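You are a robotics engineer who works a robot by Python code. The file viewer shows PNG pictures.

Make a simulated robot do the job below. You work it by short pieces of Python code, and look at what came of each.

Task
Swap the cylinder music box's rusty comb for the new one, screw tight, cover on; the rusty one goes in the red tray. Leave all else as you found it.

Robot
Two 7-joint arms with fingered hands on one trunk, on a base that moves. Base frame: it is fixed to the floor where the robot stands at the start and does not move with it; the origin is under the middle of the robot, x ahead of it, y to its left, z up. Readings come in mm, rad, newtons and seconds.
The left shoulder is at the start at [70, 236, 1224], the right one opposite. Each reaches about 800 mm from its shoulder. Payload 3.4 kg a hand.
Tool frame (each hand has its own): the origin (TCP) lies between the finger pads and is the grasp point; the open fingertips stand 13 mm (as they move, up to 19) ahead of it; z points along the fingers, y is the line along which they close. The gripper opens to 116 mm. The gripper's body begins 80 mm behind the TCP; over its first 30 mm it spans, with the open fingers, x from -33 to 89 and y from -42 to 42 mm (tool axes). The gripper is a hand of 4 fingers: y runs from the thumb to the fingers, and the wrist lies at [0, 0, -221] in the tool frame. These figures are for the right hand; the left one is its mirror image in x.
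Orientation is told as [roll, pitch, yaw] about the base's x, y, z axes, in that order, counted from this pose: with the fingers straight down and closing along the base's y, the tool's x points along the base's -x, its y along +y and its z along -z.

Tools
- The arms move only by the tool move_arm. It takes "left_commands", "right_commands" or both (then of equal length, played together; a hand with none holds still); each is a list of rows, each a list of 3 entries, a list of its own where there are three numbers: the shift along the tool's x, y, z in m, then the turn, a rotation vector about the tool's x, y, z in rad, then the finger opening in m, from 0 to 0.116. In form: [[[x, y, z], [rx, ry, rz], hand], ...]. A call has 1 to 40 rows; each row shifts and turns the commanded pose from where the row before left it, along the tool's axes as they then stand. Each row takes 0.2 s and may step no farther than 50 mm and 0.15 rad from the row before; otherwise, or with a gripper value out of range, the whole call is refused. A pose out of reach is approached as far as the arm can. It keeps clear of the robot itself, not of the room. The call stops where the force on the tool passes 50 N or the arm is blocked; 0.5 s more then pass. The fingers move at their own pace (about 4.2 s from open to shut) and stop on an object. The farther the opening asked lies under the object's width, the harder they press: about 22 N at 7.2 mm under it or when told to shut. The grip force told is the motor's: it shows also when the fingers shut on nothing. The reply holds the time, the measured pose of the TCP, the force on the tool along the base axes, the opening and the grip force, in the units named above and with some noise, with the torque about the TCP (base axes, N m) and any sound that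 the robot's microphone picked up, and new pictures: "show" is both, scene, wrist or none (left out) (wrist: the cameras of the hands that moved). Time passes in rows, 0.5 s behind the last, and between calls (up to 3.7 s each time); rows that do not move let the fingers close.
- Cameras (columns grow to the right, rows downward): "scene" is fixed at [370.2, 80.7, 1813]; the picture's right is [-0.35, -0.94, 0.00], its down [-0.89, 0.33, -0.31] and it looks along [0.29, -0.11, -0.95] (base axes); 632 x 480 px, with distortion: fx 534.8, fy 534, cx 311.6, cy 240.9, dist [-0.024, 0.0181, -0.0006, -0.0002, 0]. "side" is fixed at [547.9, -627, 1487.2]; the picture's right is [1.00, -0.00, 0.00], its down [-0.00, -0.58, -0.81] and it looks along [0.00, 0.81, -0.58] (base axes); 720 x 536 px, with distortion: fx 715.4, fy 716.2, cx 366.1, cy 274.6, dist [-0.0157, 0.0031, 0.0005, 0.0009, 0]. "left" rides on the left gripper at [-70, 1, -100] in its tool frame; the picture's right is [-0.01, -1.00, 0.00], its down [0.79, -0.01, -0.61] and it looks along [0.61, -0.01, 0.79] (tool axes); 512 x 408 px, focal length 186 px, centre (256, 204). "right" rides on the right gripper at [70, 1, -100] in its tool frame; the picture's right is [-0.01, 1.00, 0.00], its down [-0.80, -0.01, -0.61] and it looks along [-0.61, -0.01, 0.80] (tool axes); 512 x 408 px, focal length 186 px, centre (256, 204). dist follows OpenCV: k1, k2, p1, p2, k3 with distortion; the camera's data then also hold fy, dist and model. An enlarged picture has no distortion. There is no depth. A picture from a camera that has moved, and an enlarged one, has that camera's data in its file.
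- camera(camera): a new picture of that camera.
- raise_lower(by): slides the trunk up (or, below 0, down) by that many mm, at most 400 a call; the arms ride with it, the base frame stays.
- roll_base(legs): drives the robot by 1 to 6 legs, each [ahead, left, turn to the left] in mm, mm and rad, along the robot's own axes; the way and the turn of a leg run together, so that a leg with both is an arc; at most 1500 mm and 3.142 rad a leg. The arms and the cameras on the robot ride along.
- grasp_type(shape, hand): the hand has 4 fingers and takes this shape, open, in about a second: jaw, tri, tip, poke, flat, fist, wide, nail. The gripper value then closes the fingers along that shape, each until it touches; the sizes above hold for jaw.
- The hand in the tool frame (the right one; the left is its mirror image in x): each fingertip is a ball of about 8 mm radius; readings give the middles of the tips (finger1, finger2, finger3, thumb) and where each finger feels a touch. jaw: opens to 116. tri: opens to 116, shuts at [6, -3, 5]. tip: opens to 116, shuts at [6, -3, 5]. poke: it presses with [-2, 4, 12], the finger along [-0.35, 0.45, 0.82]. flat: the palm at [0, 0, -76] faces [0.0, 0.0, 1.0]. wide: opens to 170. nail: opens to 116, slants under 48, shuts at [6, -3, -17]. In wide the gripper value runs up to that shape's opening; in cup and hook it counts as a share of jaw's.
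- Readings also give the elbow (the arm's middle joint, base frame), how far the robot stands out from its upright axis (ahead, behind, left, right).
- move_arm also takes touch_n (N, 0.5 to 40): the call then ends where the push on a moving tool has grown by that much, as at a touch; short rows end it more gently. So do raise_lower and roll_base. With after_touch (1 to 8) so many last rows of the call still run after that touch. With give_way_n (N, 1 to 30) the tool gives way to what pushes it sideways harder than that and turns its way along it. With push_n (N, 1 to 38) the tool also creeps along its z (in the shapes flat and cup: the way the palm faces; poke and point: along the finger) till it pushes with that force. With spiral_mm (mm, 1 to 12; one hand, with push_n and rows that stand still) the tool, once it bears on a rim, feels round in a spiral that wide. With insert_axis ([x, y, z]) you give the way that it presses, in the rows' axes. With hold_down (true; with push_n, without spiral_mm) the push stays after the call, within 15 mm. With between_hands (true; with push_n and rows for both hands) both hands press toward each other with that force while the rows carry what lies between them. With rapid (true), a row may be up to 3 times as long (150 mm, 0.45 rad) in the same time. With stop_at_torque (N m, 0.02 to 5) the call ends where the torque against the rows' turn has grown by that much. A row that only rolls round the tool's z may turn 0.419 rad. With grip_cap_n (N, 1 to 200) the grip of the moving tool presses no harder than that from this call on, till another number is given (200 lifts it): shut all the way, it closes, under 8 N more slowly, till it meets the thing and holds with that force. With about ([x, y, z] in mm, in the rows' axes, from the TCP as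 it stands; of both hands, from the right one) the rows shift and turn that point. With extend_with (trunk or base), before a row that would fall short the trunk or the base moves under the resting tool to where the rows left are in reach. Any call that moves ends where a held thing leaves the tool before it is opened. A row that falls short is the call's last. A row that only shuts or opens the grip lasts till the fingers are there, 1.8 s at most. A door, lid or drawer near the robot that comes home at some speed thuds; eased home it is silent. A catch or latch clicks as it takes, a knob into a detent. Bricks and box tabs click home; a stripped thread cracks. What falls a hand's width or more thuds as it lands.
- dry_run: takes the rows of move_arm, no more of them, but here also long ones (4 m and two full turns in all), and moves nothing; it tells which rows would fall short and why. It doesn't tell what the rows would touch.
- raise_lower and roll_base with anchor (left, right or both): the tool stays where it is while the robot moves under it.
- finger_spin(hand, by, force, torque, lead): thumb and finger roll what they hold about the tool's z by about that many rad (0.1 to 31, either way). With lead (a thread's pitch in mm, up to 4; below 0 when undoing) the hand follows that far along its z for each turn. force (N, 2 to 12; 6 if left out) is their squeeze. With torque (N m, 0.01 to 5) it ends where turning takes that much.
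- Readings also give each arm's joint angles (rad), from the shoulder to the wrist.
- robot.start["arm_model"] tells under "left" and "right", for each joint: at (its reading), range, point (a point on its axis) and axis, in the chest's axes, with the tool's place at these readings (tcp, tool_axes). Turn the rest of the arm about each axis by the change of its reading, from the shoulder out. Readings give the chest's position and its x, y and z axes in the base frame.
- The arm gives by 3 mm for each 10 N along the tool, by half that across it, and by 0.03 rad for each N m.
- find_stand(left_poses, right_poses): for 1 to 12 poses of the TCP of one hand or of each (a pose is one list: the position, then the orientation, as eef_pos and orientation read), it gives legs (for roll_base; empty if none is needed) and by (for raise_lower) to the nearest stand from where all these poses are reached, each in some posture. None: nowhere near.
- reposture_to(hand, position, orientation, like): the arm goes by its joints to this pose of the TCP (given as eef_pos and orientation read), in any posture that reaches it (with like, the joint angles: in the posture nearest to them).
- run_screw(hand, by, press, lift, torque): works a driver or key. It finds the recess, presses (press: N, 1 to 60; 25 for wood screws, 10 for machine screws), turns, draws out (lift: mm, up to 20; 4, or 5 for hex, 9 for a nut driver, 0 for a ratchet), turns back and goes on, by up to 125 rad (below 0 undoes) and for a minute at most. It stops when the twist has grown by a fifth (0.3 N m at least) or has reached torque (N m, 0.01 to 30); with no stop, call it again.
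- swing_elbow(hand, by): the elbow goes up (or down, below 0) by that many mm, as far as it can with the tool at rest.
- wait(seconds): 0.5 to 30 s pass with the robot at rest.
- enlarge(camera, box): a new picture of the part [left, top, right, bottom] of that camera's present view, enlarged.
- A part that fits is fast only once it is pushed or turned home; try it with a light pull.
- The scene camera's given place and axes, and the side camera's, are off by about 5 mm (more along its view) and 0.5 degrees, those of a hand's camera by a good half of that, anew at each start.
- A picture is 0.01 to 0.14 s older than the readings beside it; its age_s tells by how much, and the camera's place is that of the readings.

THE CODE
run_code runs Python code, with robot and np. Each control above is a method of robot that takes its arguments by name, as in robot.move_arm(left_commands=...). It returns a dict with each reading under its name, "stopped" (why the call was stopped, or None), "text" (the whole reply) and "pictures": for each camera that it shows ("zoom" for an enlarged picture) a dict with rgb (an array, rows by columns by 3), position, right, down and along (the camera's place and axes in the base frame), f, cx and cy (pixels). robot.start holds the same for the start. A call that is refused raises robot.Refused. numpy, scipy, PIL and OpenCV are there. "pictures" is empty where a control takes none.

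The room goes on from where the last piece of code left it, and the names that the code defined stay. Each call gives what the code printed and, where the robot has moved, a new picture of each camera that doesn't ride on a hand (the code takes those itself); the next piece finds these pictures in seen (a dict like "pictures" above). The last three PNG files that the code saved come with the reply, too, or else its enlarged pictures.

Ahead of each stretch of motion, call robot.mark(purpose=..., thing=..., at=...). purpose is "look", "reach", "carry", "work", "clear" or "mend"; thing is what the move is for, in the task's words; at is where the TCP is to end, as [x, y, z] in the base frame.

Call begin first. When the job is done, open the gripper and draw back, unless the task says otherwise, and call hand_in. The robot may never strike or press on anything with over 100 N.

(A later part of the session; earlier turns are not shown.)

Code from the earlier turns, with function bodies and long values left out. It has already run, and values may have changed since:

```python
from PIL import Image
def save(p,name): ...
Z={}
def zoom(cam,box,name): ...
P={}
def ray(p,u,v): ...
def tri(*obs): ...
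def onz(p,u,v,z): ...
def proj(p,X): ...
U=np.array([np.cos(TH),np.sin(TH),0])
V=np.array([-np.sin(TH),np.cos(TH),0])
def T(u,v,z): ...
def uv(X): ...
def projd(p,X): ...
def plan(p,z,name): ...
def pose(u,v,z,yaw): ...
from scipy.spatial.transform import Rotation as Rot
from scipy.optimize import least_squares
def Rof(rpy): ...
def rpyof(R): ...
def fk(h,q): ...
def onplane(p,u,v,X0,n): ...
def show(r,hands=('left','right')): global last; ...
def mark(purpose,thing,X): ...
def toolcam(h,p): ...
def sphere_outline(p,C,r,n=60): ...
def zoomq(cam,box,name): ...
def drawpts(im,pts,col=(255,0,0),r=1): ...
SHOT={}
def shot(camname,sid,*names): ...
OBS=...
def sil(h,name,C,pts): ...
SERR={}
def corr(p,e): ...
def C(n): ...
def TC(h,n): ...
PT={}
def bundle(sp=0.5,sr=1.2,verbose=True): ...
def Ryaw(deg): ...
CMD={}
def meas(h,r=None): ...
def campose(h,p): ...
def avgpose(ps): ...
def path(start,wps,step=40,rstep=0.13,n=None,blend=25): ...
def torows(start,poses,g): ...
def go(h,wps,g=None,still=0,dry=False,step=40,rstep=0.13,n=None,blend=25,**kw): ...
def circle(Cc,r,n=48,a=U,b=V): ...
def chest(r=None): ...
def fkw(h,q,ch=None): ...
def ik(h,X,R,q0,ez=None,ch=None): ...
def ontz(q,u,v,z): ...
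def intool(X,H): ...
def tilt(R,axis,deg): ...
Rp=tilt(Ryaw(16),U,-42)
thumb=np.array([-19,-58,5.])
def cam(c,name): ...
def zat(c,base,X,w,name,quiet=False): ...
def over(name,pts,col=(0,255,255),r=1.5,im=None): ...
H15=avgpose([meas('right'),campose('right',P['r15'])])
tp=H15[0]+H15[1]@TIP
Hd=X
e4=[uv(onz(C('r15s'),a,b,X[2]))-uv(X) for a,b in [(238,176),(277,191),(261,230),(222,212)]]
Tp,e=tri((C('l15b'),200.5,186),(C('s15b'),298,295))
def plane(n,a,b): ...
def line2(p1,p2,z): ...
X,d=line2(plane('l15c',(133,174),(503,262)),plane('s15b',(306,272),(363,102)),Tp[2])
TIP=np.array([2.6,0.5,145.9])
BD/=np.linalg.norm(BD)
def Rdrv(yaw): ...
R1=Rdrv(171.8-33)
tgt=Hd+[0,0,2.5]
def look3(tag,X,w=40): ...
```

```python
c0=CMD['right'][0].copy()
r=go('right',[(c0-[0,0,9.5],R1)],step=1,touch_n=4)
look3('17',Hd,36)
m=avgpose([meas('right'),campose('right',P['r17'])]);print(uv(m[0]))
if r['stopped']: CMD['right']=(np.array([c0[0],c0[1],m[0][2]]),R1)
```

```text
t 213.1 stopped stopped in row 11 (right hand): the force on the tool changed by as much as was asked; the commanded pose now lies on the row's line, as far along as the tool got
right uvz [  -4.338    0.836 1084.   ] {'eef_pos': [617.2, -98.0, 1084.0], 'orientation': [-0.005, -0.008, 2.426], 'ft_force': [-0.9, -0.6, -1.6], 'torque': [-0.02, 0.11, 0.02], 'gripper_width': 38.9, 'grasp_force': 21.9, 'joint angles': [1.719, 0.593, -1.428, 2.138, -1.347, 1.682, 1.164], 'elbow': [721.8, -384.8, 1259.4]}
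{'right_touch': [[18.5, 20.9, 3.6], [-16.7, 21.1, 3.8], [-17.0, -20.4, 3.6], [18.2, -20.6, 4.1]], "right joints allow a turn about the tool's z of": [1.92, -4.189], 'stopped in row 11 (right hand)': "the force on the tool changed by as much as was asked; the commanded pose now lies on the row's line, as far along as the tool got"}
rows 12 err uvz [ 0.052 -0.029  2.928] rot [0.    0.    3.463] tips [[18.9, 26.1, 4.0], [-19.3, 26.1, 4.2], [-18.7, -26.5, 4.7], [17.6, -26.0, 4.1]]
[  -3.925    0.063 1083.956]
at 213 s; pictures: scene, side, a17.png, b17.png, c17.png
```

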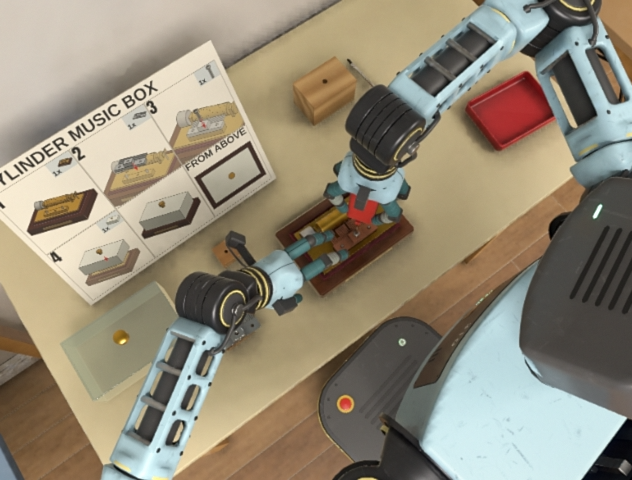

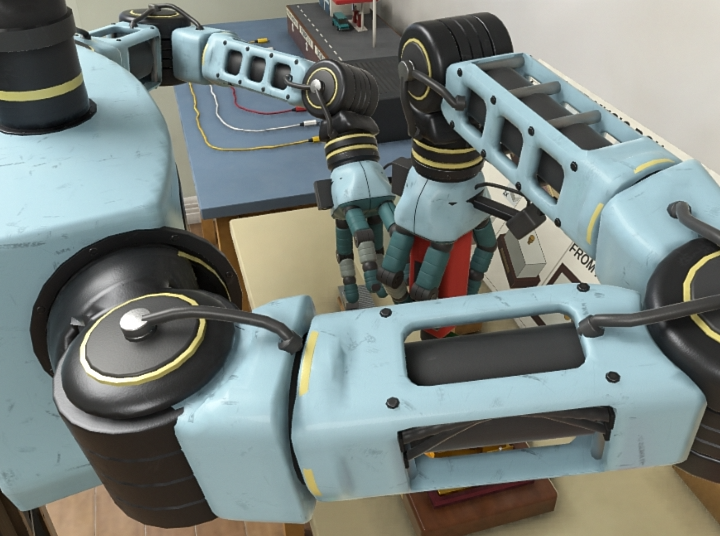

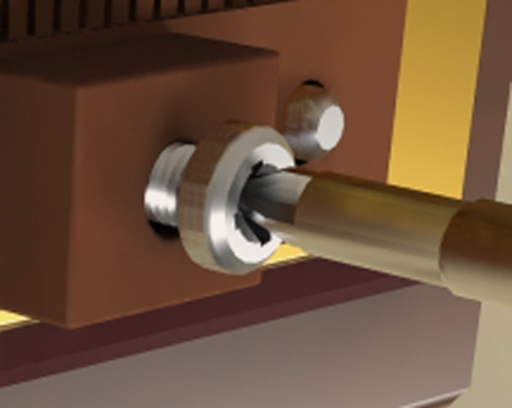

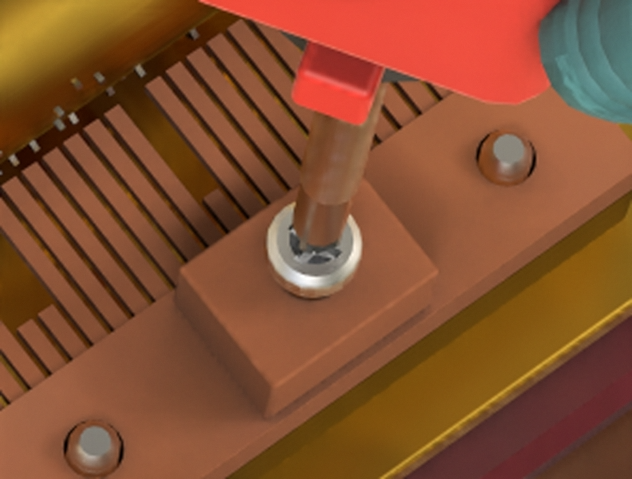

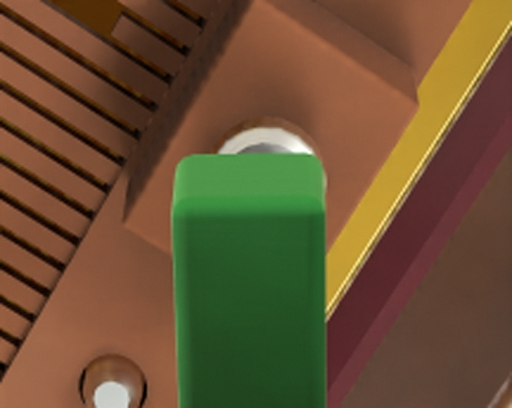

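```python
c1=CMD['right'][0]-1.1*U
r=go('right',[(c1,R1),(c1+[0,0,3.5],R1)],step=0.7,blend=0,still=2)
look3('18',Hd,36)
```

```text
t 215.4 stopped None
right uvz [  -6.565    0.334 1088.7  ] {'eef_pos': [615.2, -99.1, 1088.7], 'orientation': [-0.007, -0.006, 2.426], 'ft_force': [0.0, 0.9, -2.5], 'torque': [-0.02, 0.02, 0.01], 'gripper_width': 38.9, 'grasp_force': 22.5, 'joint angles': [1.726, 0.59, -1.421, 2.14, -1.34, 1.688, 1.171], 'elbow': [718.1, -387.5, 1266.9]}
{'left_mean force': [0.25, 0.35, 0.24], 'right_mean force': [0.17, 0.29, -3.2], 'right_touch': [[19.4, 21.3, 4.2], [-17.0, 21.1, 3.2], [-16.9, -21.5, 4.7], [18.7, -21.1, 4.3]], "right joints allow a turn about the tool's z of": [1.92, -4.189]}
rows 11 err uvz [-1.075 -0.532  1.244] rot [ 0.193 -2.822  3.449] tips [[18.9, 26.1, 4.0], [-19.3, 26.1, 4.2], [-18.7, -26.5, 4.7], [17.6, -26.0, 4.1]]
at 215 s; pictures: scene, side, a18.png, b18.png, c18.png
```

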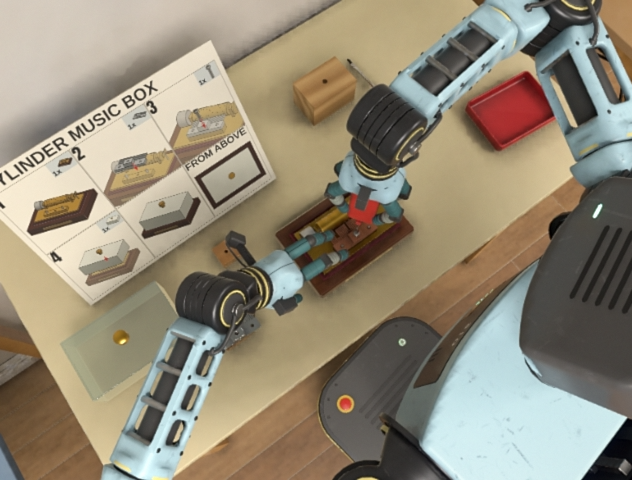

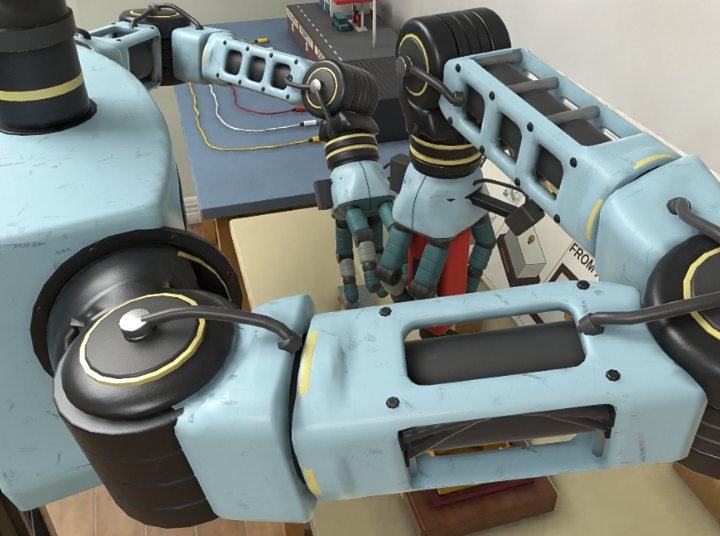

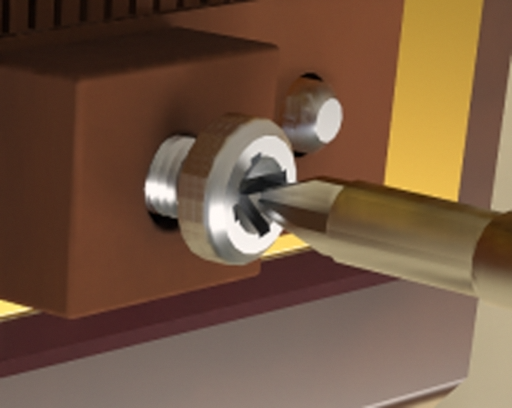

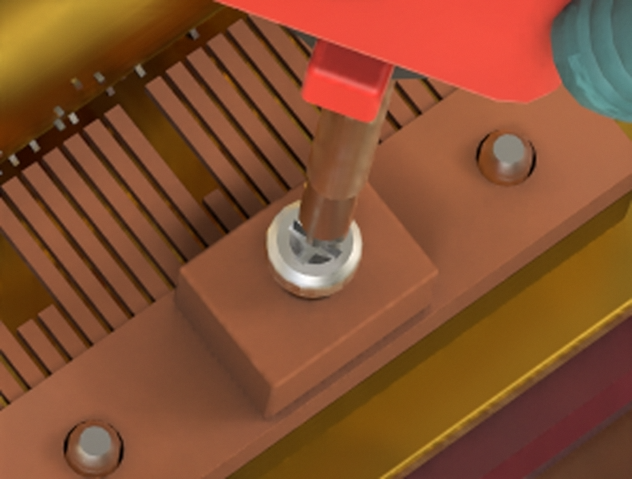

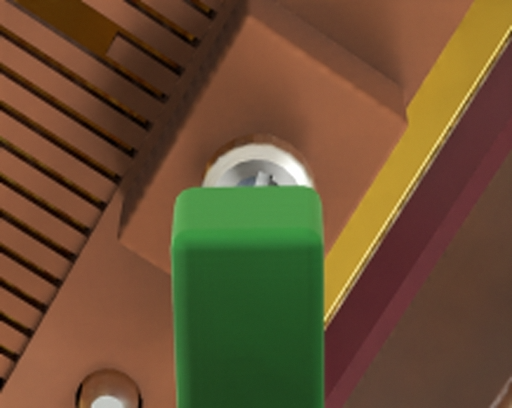

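```python
R2=Rdrv(286);Hg=T(-4.5,0,1099)
mark('reach',"driver's direction bar",Hg)
wp=[(CMD['right'][0]+[0,0,11],R1),(Hg,R2)]
go('right',wp,dry=True,blend=4)
r=go('right',wp,blend=4)
cam('left','l19');cam('right','r19');H19=avgpose([meas('right'),campose('right',P['r19'])])
green=H19[0]+H19[1]@np.array([32,0.3,43.]);print(uv(green))
zat('left','l19',green,110,'l19z',True)
im=over('l19z',[green+a*U+[0,0,b] for a in(-4,4) for b in(-4,4)],(255,0,255),2);Image.fromarray(im).save('o.png')
```

```text
22 every row is in reach
right fingertips at the last pose, as now bent (base frame): [[638.0, -74.0, 1094.0], [649.0, -110.0, 1095.0], [599.0, -124.0, 1095.0], [588.0, -89.0, 1095.0]]
t 220.2 stopped None
right uvz [  -2.43     0.597 1098.9  ] {'eef_pos': [619.1, -97.7, 1098.9], 'orientation': [-0.01, -0.012, -1.294], 'ft_force': [0.0, 0.8, -3.3], 'torque': [-0.03, 0.02, -0.01], 'gripper_width': 38.9, 'grasp_force': 21.8, 'joint angles': [1.681, 0.56, -1.347, 2.098, -1.335, 1.772, -1.393], 'elbow': [722.9, -375.3, 1255.7]}
{'right_touch': [[18.6, 20.9, 3.7], [-16.7, 20.3, 4.0], [-16.7, -21.3, 4.0], [17.6, -20.9, 3.9]], "right joints allow a turn about the tool's z of": [5.236, -1.571]}
rows 22 err uvz [ 2.07   0.597 -0.1  ] rot [-5.219  3.71  -2.526] tips [[18.9, 26.1, 4.0], [-19.3, 26.1, 4.2], [-18.7, -26.5, 4.7], [17.6, -26.0, 4.1]]
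[  -2.829   31.522 1055.391]
at 220 s; pictures: scene, side, l19.png, r19.png, o.png
```

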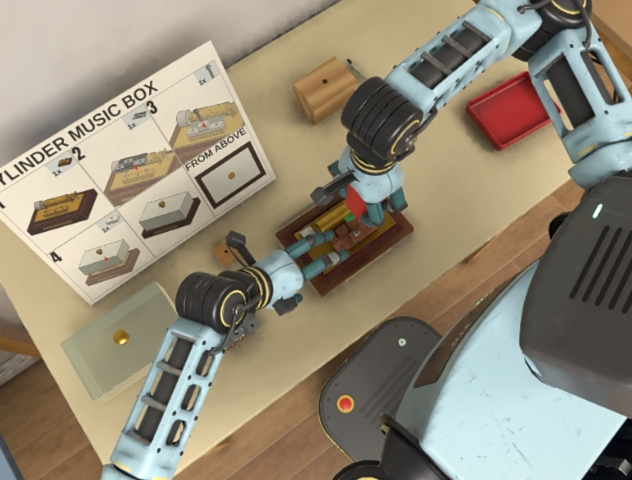

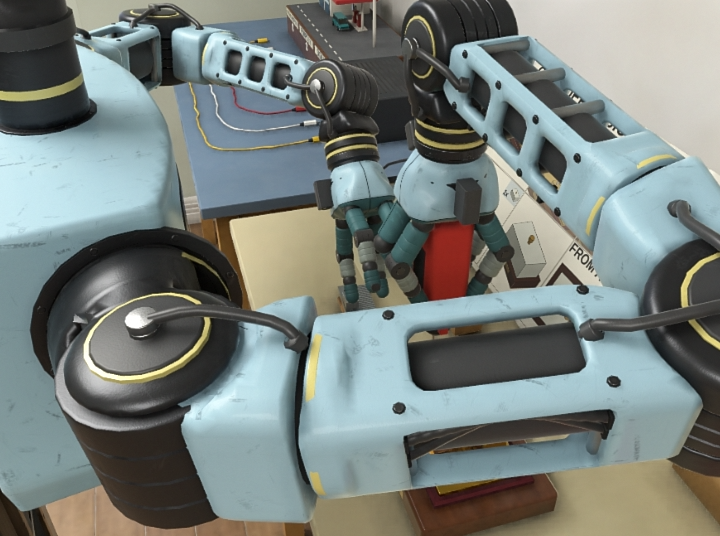

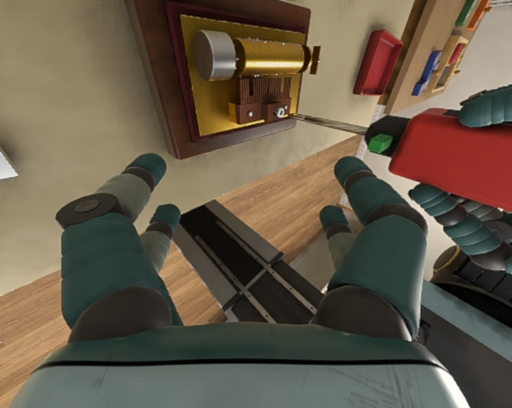

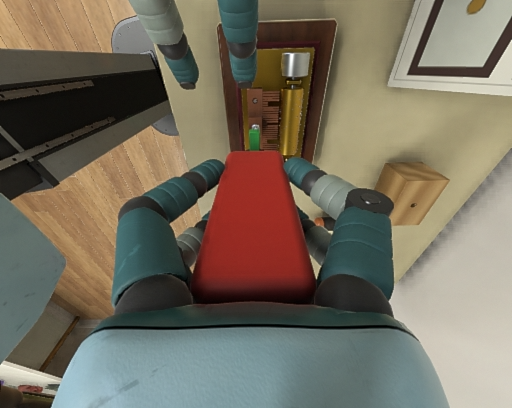

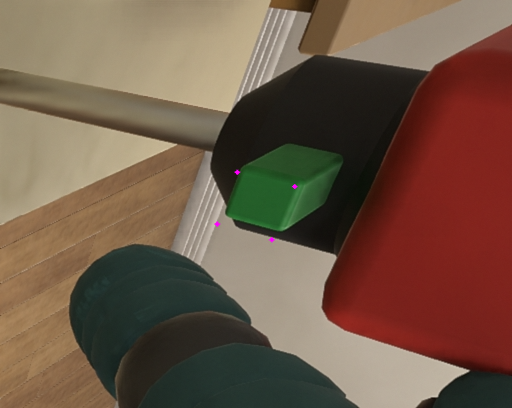

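```python
Pg=green+(8-11.5)*V-Rp@thumb+3*U-[0,0,1.5];print(uv(Pg),uv(CMD['left'][0]))
mark('work',"driver's direction bar",Pg)
r=go('left',[(Pg+20*V,Rp),(Pg,Rp)],step=4,blend=4,touch_n=6)
cam('right','r20');zoom('right',[215,105,295,170],'r20z');shot('right','r20','r20z')
```

```text
[ -18.728   74.495 1018.775] [ -22.283  113.61  1019.296]
t 222.9 stopped None
left uvz [ -21.991   76.707 1020.6  ] {'eef_pos': [579.2, -30.0, 1020.6], 'orientation': [-0.735, -0.002, 0.278], 'ft_force': [-0.3, 1.6, -0.7], 'torque': [0.0, -0.03, -0.02], 'gripper_width': 99.3, 'grasp_force': 0.0, 'joint angles': [1.283, 0.96, -1.407, 2.255, -1.37, 0.97, -0.581], 'elbow': [311.0, 317.3, 1179.2]}
{'left_touch': [None, None, None, [-23.1, -64.1, 10.8]], 'right_touch': [[19.5, 21.2, 4.4], [-16.9, 20.9, 3.8], [-17.0, -20.7, 3.8], [18.0, -21.5, 4.4]], "left joints allow a turn about the tool's z of": [2.443, -3.665], 'heard': 'click'}
rows 12 err uvz [-3.263  2.212  1.825] rot [-1.658 -1.34  -1.704] tips [[-18.9, 57.8, 4.5], [19.4, 58.3, 4.9], [19.1, -57.9, 4.5], [-17.9, -58.2, 5.4]]
at 223 s; pictures: scene, side, r20.png, r20z.png
```

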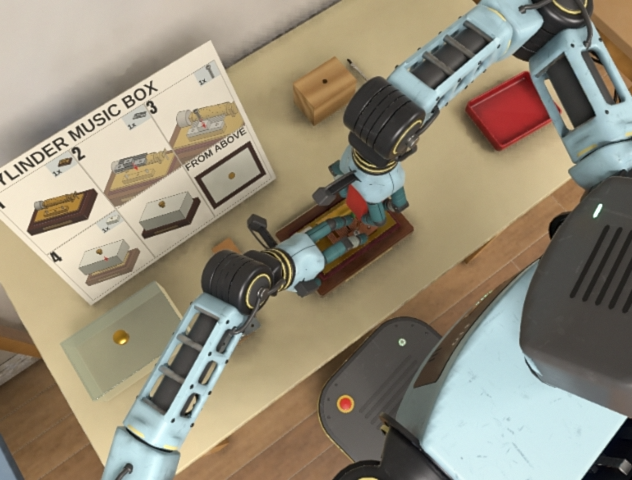

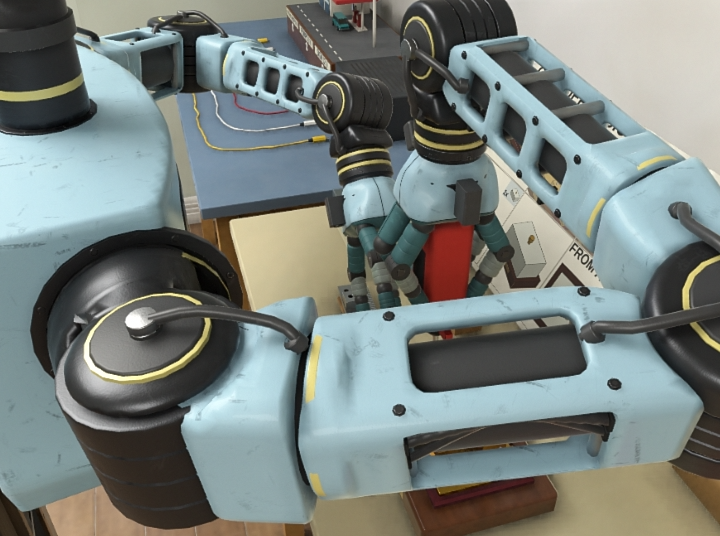

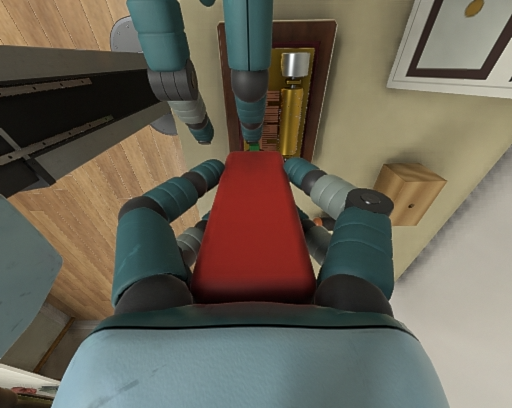

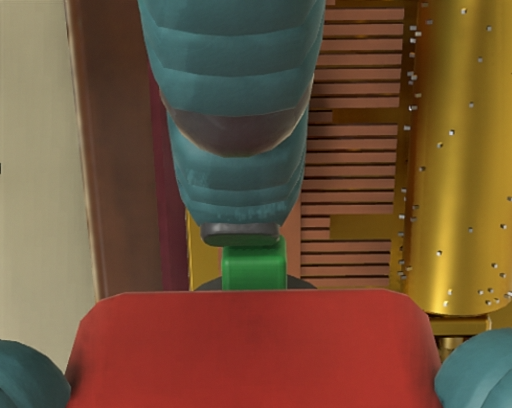

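```python
Rpark=Rdrv(196);Ppark=T(40,-230,1112)
mark('clear','electric driver',Ppark)
r=go('right',[(CMD['right'][0]-20*V+[0,0,12],R2),(Ppark,Rpark)],blend=8)
YB=16.1+np.degrees(np.arctan2(-(uv(PT['pinL'])-uv(PT['pinR']))[0],(uv(PT['pinL'])-uv(PT['pinR']))[1]));print('box yaw',YB)
Rb=Ryaw(YB);PIN=np.array([-19,0,5.])
Ps=np.array([*PT['screw'][:2],940.8])-Rb@PIN
mark('reach','comb screw',Ps)
off=meas('left')[0]-CMD['left'][0];print(off)
r=go('left',[(Ps+[0,0,32],Rb),(Ps+[0,0,14],Rb)],g=22,n=13,blend=8)
cam('left','l21');zat('left','l21',PT['screw']+[0,0,-5],125,'l21z')
cam('right','r21')
```

```text
t 227.3 stopped None
right uvz [  41.633 -229.34  1111.7  ] {'eef_pos': [725.2, -306.4, 1111.7], 'orientation': [-0.003, -0.008, -2.856], 'ft_force': [0.7, 0.0, -2.9], 'torque': [0.0, 0.03, -0.01], 'gripper_width': 38.9, 'grasp_force': 21.2, 'joint angles': [1.684, 1.401, -1.293, 2.241, -1.3, 1.861, -0.518], 'elbow': [629.3, -580.0, 1237.3]}
{'right_touch': [[19.4, 21.3, 4.0], [-16.2, 20.6, 4.1], [-17.0, -21.0, 4.0], [17.5, -20.8, 3.8]], "right joints allow a turn about the tool's z of": [3.491, -2.443]}
rows 15 err uvz [ 1.633  0.66  -0.3  ] rot [-1.921 -0.557  6.336] tips [[18.9, 26.1, 4.0], [-19.3, 26.1, 4.2], [-18.7, -26.5, 4.7], [17.6, -26.0, 4.1]]
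box yaw 16.313232277883177
[-4.848 -1.279  1.025]
t 231.1 stopped None
left uvz [-27.814   0.638 961.   ] {'eef_pos': [594.7, -104.7, 961.0], 'orientation': [-0.003, -0.001, 0.28], 'ft_force': [-0.4, 1.0, 0.4], 'torque': [0.0, -0.01, -0.02], 'gripper_width': 20.3, 'grasp_force': 0.1, 'joint angles': [1.545, 0.143, -1.67, 1.897, -1.63, 1.477, 0.016], 'elbow': [487.9, 181.6, 1214.4]}
{'right_touch': [[19.5, 21.4, 3.9], [-16.7, 21.1, 3.8], [-17.3, -21.2, 4.3], [18.0, -21.6, 3.8]], "left joints allow a turn about the tool's z of": [2.967, -2.967]}
rows 13 err uvz [-4.999  1.261  1.2  ] rot [-2.603 -1.796 -4.721] tips [[-19.1, 19.4, 4.6], [19.0, 19.5, 5.2], [19.3, -19.5, 5.6], [-18.2, -19.1, 4.6]]
at 231 s; pictures: scene, side, l21.png, l21z.png, r21.png
```

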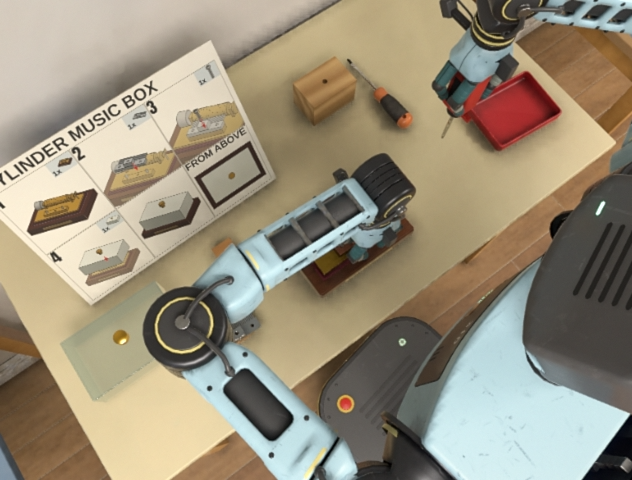

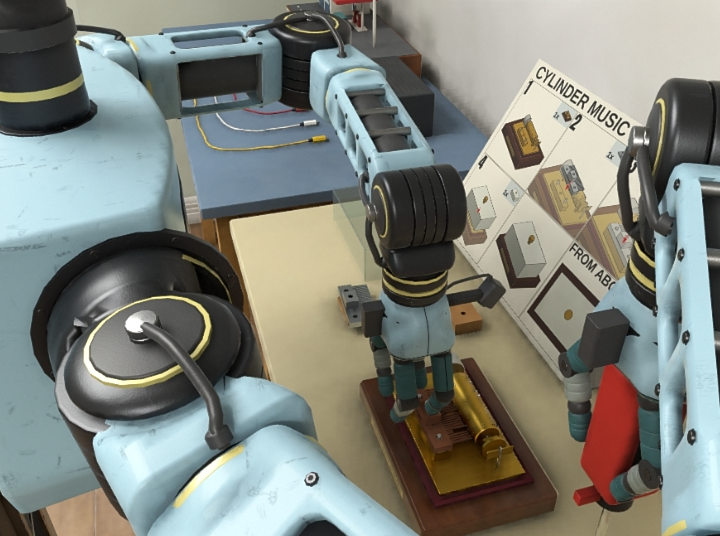

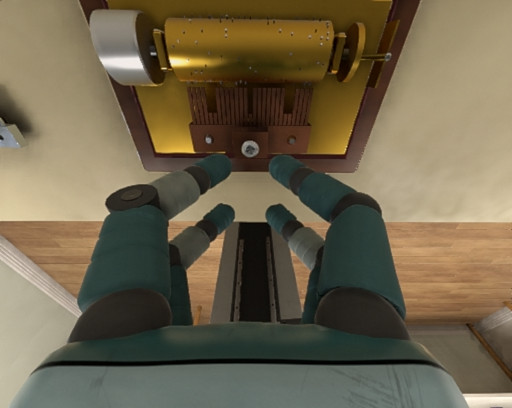

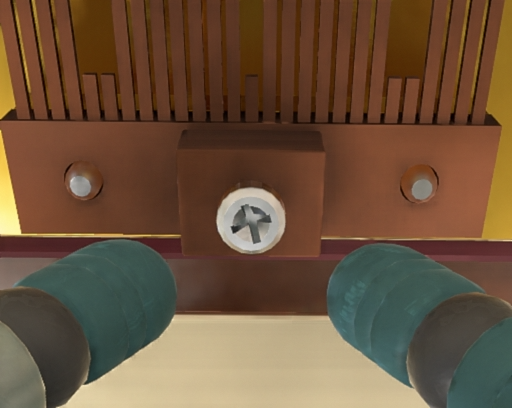

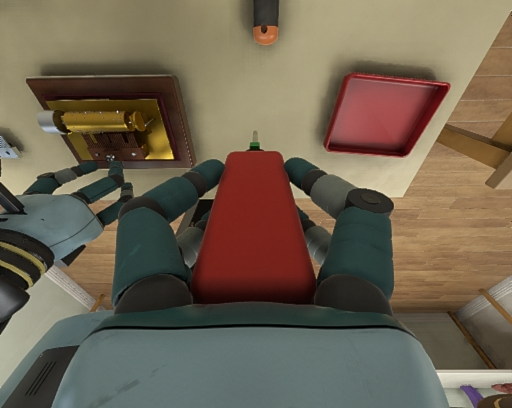

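```python
OBS['pinL'].append(('l21z',79.5,186.5));OBS['pinR'].append(('l21z',422,189))
OBS['oFL']=[('l21z',-1,120),('s2comb',122,355),('r2comb',389,249)]
OBS['oFR']=[('l21z',502,126),('s2comb',455,125),('r2comb',77,189),('s15',535,25),('l9s',339,103)]
OBS['oNL']=[('l21z',21,234),('s2comb',182,434),('r2comb',444,159)]
OBS['oNR']=[('l21z',482,238),('s2comb',515,198),('r2comb',114,92),('l9s',331,209)]
bundle(0.6,1.5)
for n in ('screw','pinL','pinR','oFL','oFR','oNL','oNR','nC','nL','nR'):print(n,uv(PT[n]))
def handpose(h,n): return campose(h,corr(Z[n],SERR.get(SHOT[n][1],np.zeros(6))))
HL=handpose('left','l21');print('hand',uv(HL[0]),rpyof(HL[1]),'pinch',uv(HL[0]+HL[1]@PIN))
print('head',uv(onz(C('l21z'),251,221.5,942.2)))
zat('side','D0',PT['screw']+[0,0,6],90,'d21');zat('right','r21',PT['screw']+[0,0,6],70,'r21z')
```

```text
cost 47.97884230495137 n 438 204
{'scene': array([  2.233,   4.531, -16.085,  -2.981,   1.87 ,  -7.597]), 'side': array([ 0.398,  2.83 , -3.549,  4.248,  0.838,  0.677]), 'left': array([ 3.162, -1.596,  4.466, -1.058,  6.18 , -3.515]), 'right': array([ 0.295, -1.207, -4.251, -2.746,  0.978,  3.315])}
{'l0': array([ 0.183,  0.012, -0.175,  0.278,  0.305,  0.015]), 'l1': array([ 0.168,  0.573,  0.054, -1.252,  0.717, -0.108]), 'r0': array([0.205, 0.074, 0.009, 0.435, 0.455, 0.003]), 'r1': array([-0.011, -0.039, -0.406,  0.023, -0.376, -0.816]), 'l3': array([ 0.193, -0.543,  0.017,  0.599,  0.228,  0.088]), 'r3': array([-0.065, -0.412, -0.097,  0.727,  0.15 ,  0.055]), 'l9': array([-0.498, -0.643, -0.46 ,  0.964, -0.612,  0.009]), 'r2': array([-0.015,  0.38 , -0.12 , -0.28 , -0.056,  1.126]), 'r7': array([-0.072,  0.745,  0.263, -1.303, -0.114, -0.048]), 'l15': array([-0.124,  0.213,  0.146, -0.218, -0.166, -0.289]), 'r15': array([ 0.023,  0.061,  0.105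, -0.197,  0.099, -0.065]), 'l21': array([ 0.611, -0.154,  0.333,  0.137,  0.292,  0.519])}
[]
screw [ -3.777  -0.411 937.268]
pinL [ -3.966  29.745 924.162]
pinR [ -3.74  -30.383 924.083]
oFL [  6.073  42.899 920.953]
oFR [  6.136 -43.292 921.034]
oNL [-14.117  43.024 920.502]
oNR [-13.715 -43.692 920.391]
nC [-16.796 267.906 889.504]
nL [-15.127 297.839 877.593]
nR [-18.596 237.979 877.798]
hand [-27.242  -0.769 962.162] [-0.002  0.002  0.282] pinch [ -8.25   -0.77  957.131]
head [ -2.939  -0.495 942.2  ]
at 231 s; pictures: d21.png, r21z.png
```

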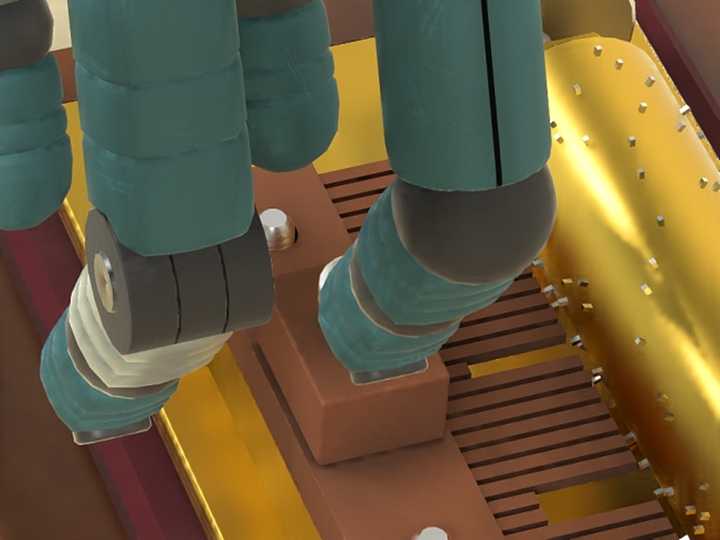

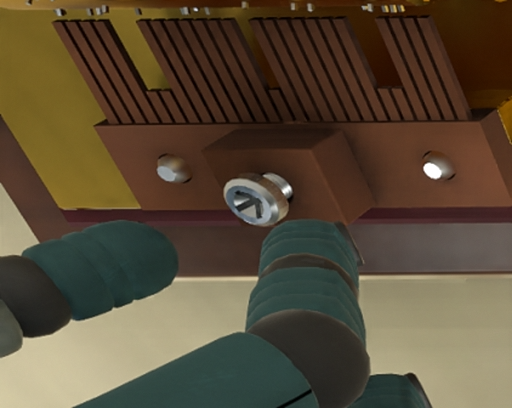

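```python
OBS['pinL']+=[('r21z',166,172),('d21',273,216)];OBS['pinR'].append(('r21z',433,171));OBS['oFL'].append(('r21z',94,125))
bundle(0.6,1.5,False);HL=handpose('left','l21')
for a,b,x in [(353,384,-13.8),(427,370,-24.2)]:
    X=onplane(C('d21'),a,b,HL[0]+HL[1]@np.array([x,0,0]),HL[1][:,0]);print('nail',intool(X,HL),projd(C('r21z'),X))
im=Z['r21z']['rgb'].copy()
for y in(19.3,-19.3):drawpts(im,sphere_outline(C('r21z'),HL[0]+HL[1]@np.array([-19,y,5]),8))
Image.fromarray(im).save('o.png')
Hd,e=tri((C('l21z'),251,221.5),(C('r21z'),249,204));print('head',uv(Hd),e)
CMD['left']=HL;Ps=np.array([Hd[0],Hd[1],Hd[2]-1.7])-0.2*U-Rb@PIN
r=go('left',[(Ps+[0,0,7],Rb),(Ps,Rb)],step=6,blend=3)
cam('left','l22');zat('left','l22',PT['screw']+[0,0,-5],125,'l22z',True)
cam('right','r22');zat('right','r22',PT['screw']+[0,0,6],70,'r22z',True)
Image.fromarray(np.hstack([im,Z['r22z']['rgb']])).save('o.png');save(Z['l22z'],'l22z.png')
```

```text
nail [-13.8   -22.821  13.42 ] [361.451 260.19 ]
nail [-24.2   -22.09   14.705] [339.375 212.255]
head [ -3.164  -0.42  942.418] [0.2, 0.2]
t 232.3 stopped None
left uvz [-22.581   0.377 944.8  ] {'eef_pos': [599.8, -103.5, 944.8], 'orientation': [-0.003, 0.0, 0.28], 'ft_force': [0.7, -0.5, 0.0], 'torque': [-0.02, 0.0, 0.0], 'gripper_width': 20.3, 'grasp_force': 0.1, 'joint angles': [1.518, 0.138, -1.702, 1.868, -1.663, 1.449, -0.005], 'elbow': [482.8, 179.1, 1204.6]}
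{'right_touch': [[19.9, 20.4, 3.6], [-17.0, 20.8, 4.5], [-17.3, -21.1, 4.4], [18.2, -21.1, 4.0]], "left joints allow a turn about the tool's z of": [2.967, -2.967]}
rows 4 err uvz [-0.217  0.868 -0.918] rot [-2.881 -0.836 -4.72 ] tips [[-19.1, 19.4, 4.6], [19.0, 19.5, 5.2], [19.3, -19.5, 5.6], [-18.2, -19.1, 4.6]]
at 232 s; pictures: scene, side, r22.png, o.png, l22z.png
```

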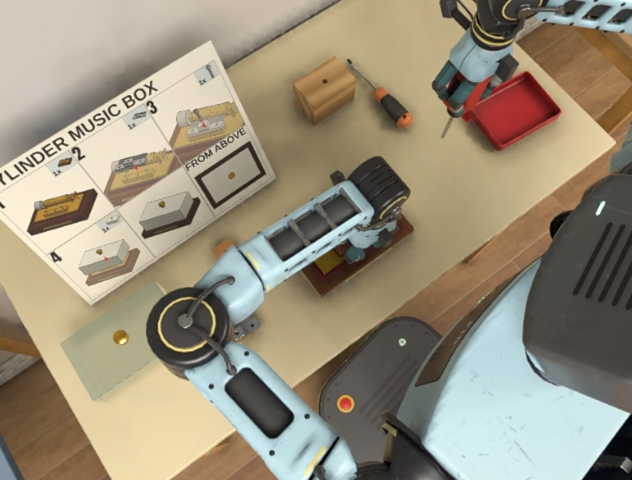

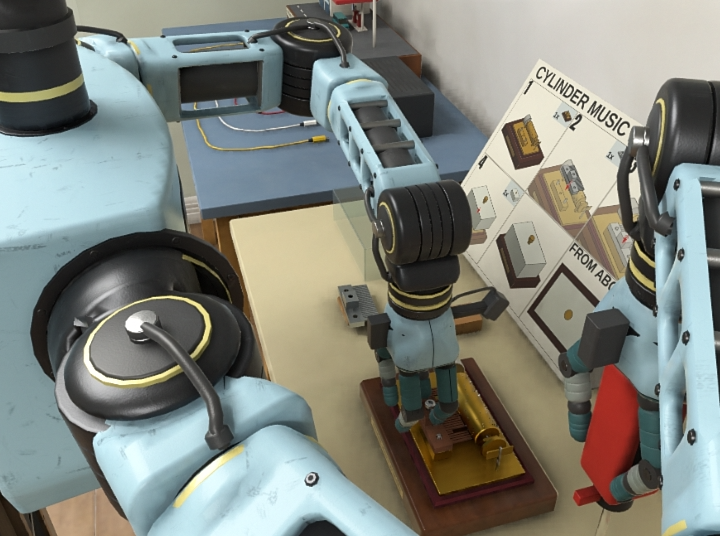

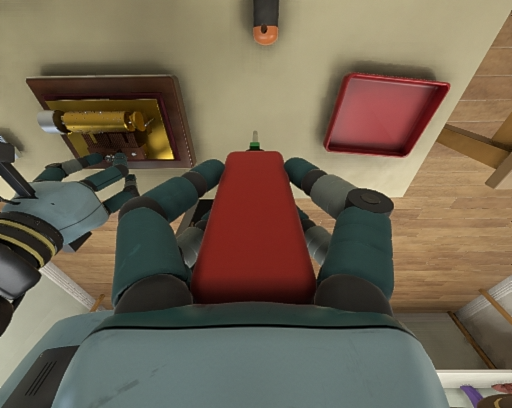

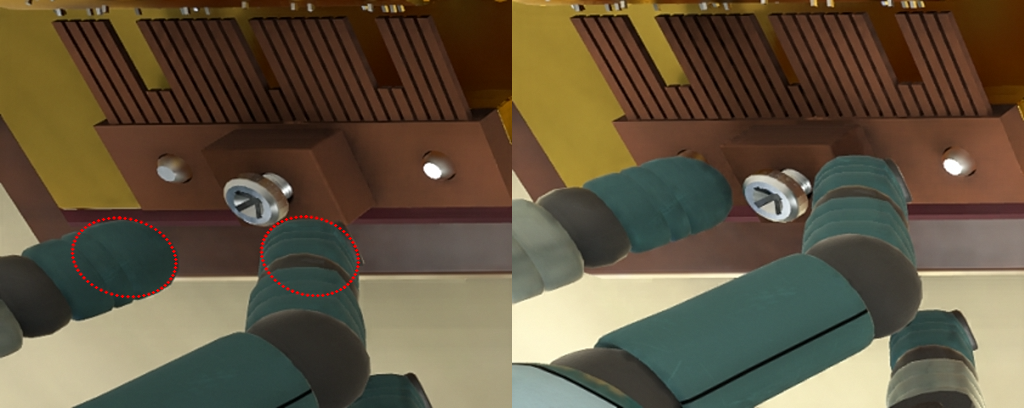

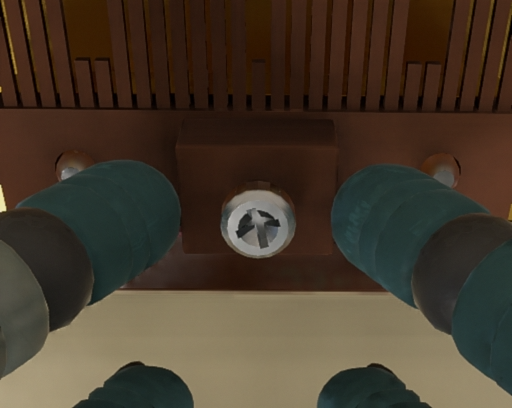

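```python
def fixshot(sid,obs,sp=0.7,sr=1.5):
    def f(e):
        SERR[sid]=e.copy();return np.r_[np.concatenate([(projd(C(n),X)-[u,v])/1.0 for n,X,u,v in obs]),e/np.array([sp]*3+[sr]*3)]
    s=least_squares(f,np.zeros(6));res=f(s.x);return s.x,res[:-6]
print(fixshot('l22',[('l22z',Hd,258,229.5)]))
print(fixshot('r22',[('r22z',Hd,769-512,201),('r22z',PT['pinR'],953-512,167),('r22z',PT['oFL'],614-512,122)]))
def fitball(obs,X0):
    def f(X): return [np.linalg.norm(np.cross(X-ray(C(n),u,v)[0],ray(C(n),u,v)[1]))-8 for n,u,v in obs]
    s=least_squares(f,X0);return s.x,s.fun
b1=fitball([('l22z',125,160),('l22z',155,168),('l22z',174,188),('l22z',180,212),('l22z',176,237),('r22z',680-512,157),('r22z',705-512,162),('r22z',725-512,178),('r22z',732-512,200),('r22z',724-512,220)],Hd+19*V)
b2=fitball([('l22z',385,164),('l22z',358,171),('l22z',338,192),('l22z',331,216),('l22z',336,241),('r22z',858-512,155),('r22z',833-512,159),('r22z',817-512,175),('r22z',880-512,160)],Hd-19*V)
print(uv(b1[0]),b1[1],uv(b2[0]),b2[1],uv(Hd))
HL=handpose('left','l22');print('pinch',uv(HL[0]+HL[1]@PIN))
```

```text
(array([-0.313,  0.099,  0.011, -0.05 , -0.157, -0.029]), array([-0.092,  0.029]))
(array([ 0.581, -0.166, -0.104,  0.216,  0.196,  0.497]), array([-0.252, -0.51 ,  1.239,  0.464, -0.702, -0.005]))
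[ -2.469  18.808 940.27 ] [-0.012  0.244  0.227 -0.079 -0.239 -0.405  0.002  0.057 -0.069  0.03 ] [ -2.699 -19.042 940.008] [-0.079  0.124  0.089  0.015 -0.182 -0.162 -0.014  0.026  0.023] [ -3.164  -0.42  942.418]
pinch [ -2.053  -0.009 940.422]
at 232 s; pictures: none, as the robot has not moved
```

```python
r=go('left',[],g=0,still=7,grip_cap_n=8)
cam('left','l23');zat('left','l23',PT['screw']+[0,0,-5],125,'l23z')
cam('right','r23');zat('right','r23',PT['screw']+[0,0,6],70,'r23z')
```

```text
t 234.8 stopped None
left uvz [-22.814   0.652 945.2  ] {'eef_pos': [599.5, -103.3, 945.2], 'orientation': [-0.003, -0.001, 0.28], 'ft_force': [-1.0, 1.5, 0.4], 'torque': [0.02, 0.0, 0.05], 'gripper_width': 8.8, 'grasp_force': 7.5, 'joint angles': [1.52, 0.136, -1.702, 1.868, -1.663, 1.45, -0.003], 'elbow': [482.8, 179.1, 1204.6]}
{'left_mean force': [-0.39, 0.48, 0.95], 'left_touch': [[-19.6, 8.2, 8.6], None, None, [-17.4, -10.7, 7.5]], 'right_mean force': [-0.05, 0.02, -3.45], 'right_touch': [[18.7, 21.5, 3.9], [-17.1, 20.8, 3.9], [-17.0, -20.7, 4.1], [18.0, -20.7, 4.8]], "left joints allow a turn about the tool's z of": [2.967, -2.967]}
rows 7 err uvz [-0.45   1.143 -0.518] rot [-2.603 -1.796 -4.721] tips [[-18.8, 11.1, 3.5], [19.0, 6.3, 4.4], [18.8, -4.8, 3.8], [-18.6, -13.1, 2.6]]
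at 235 s; pictures: scene, side, l23z.png, r23.png, r23z.png
```

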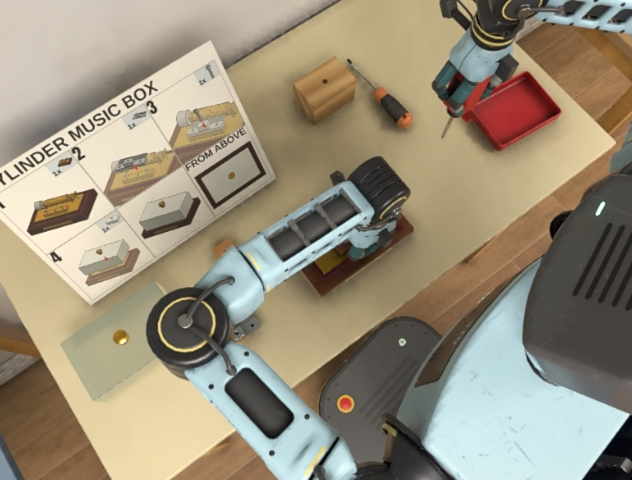

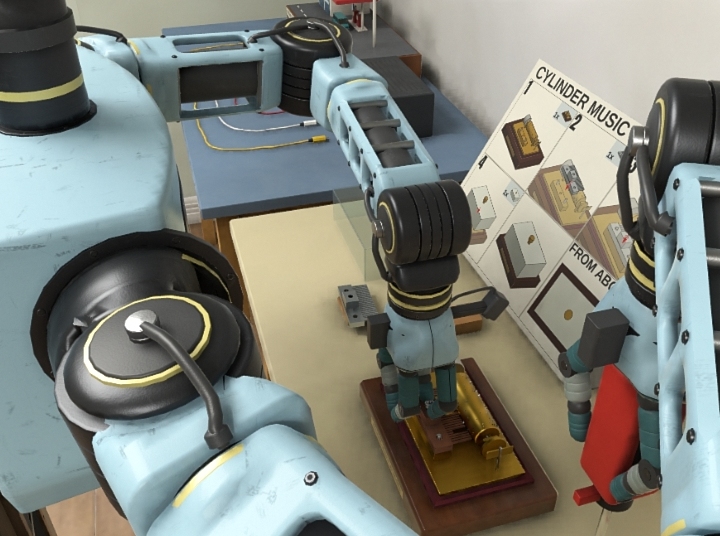

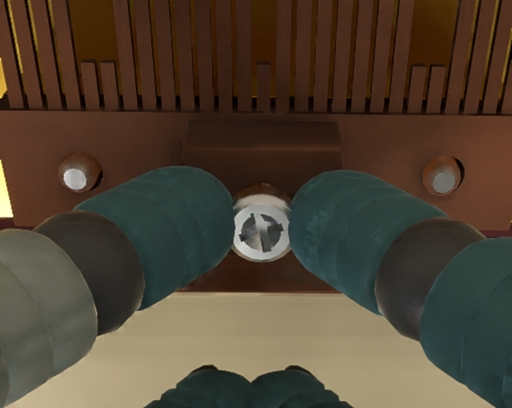

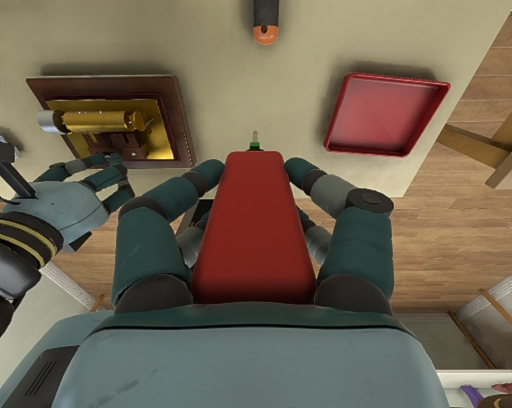

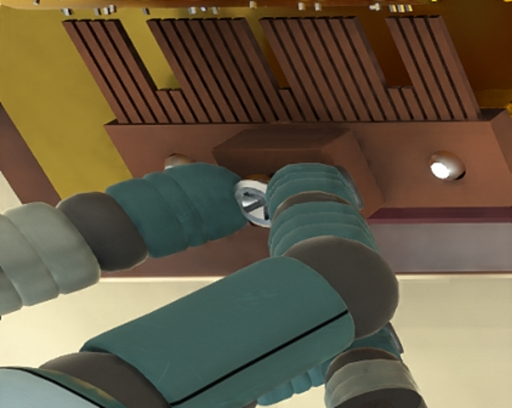

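```python
NC=PT['nC'].copy()
mark('carry','comb screw',NC+[0,0,8]-Rb@PIN)
r=go('left',[(Ps+[0,0,12],Rb)],step=2.5,touch_n=4)
cam('left','l24');zat('left','l24',PT['screw']+[0,0,5],125,'l24z')
cam('right','r24');zat('right','r24',PT['screw']+[0,0,6],70,'r24z')
```

```text
t 236.7 stopped None
left uvz [-22.78    2.932 958.   ] {'eef_pos': [598.9, -101.1, 958.0], 'orientation': [0.005, 0.0, 0.29], 'ft_force': [-0.2, -0.1, -0.9], 'torque': [-0.02, 0.01, -0.01], 'gripper_width': 8.6, 'grasp_force': 8.2, 'joint angles': [1.541, 0.138, -1.681, 1.878, -1.639, 1.475, 0.01], 'elbow': [484.3, 179.5, 1212.0]}
{'left_touch': [[-17.5, 6.3, 8.6], None, None, [-18.1, -9.9, 8.2]], 'right_touch': [[18.5, 21.3, 4.0], [-16.6, 21.6, 4.7], [-16.7, -21.0, 3.7], [18.9, -20.6, 4.0]], "left joints allow a turn about the tool's z of": [2.967, -2.967]}
rows 7 err uvz [-0.416  3.423  0.282] rot [4.795 1.417 5.28 ] tips [[-18.8, 10.4, 4.2], [19.0, 6.3, 4.4], [18.8, -4.8, 3.8], [-18.6, -13.1, 2.6]]
at 237 s; pictures: scene, side, l24z.png, r24.png, r24z.png
```

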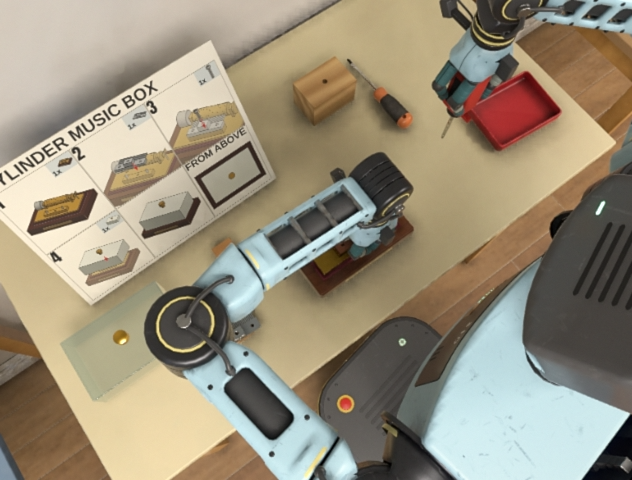

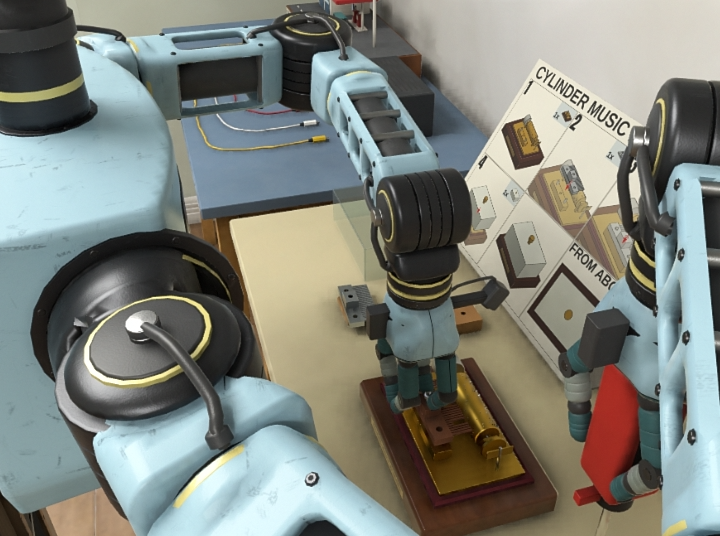

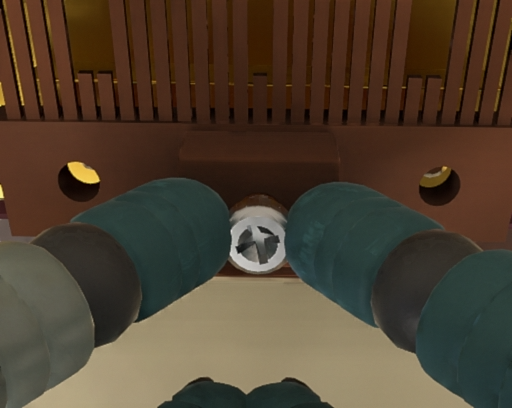

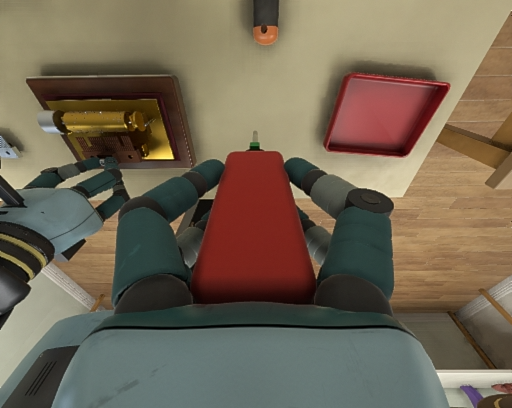

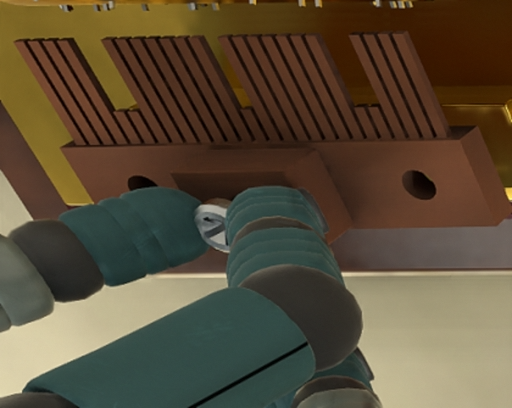

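```python
zat('side','D0',PT['pinR']+[0,0,4],70,'d24')
zat('right','r24',PT['pinR']+[0,0,0],100,'r24y')
zat('left','l24',PT['screw']+25*U,200,'l24y')
```

```text
at 237 s; pictures: d24.png, r24y.png, l24y.png
```

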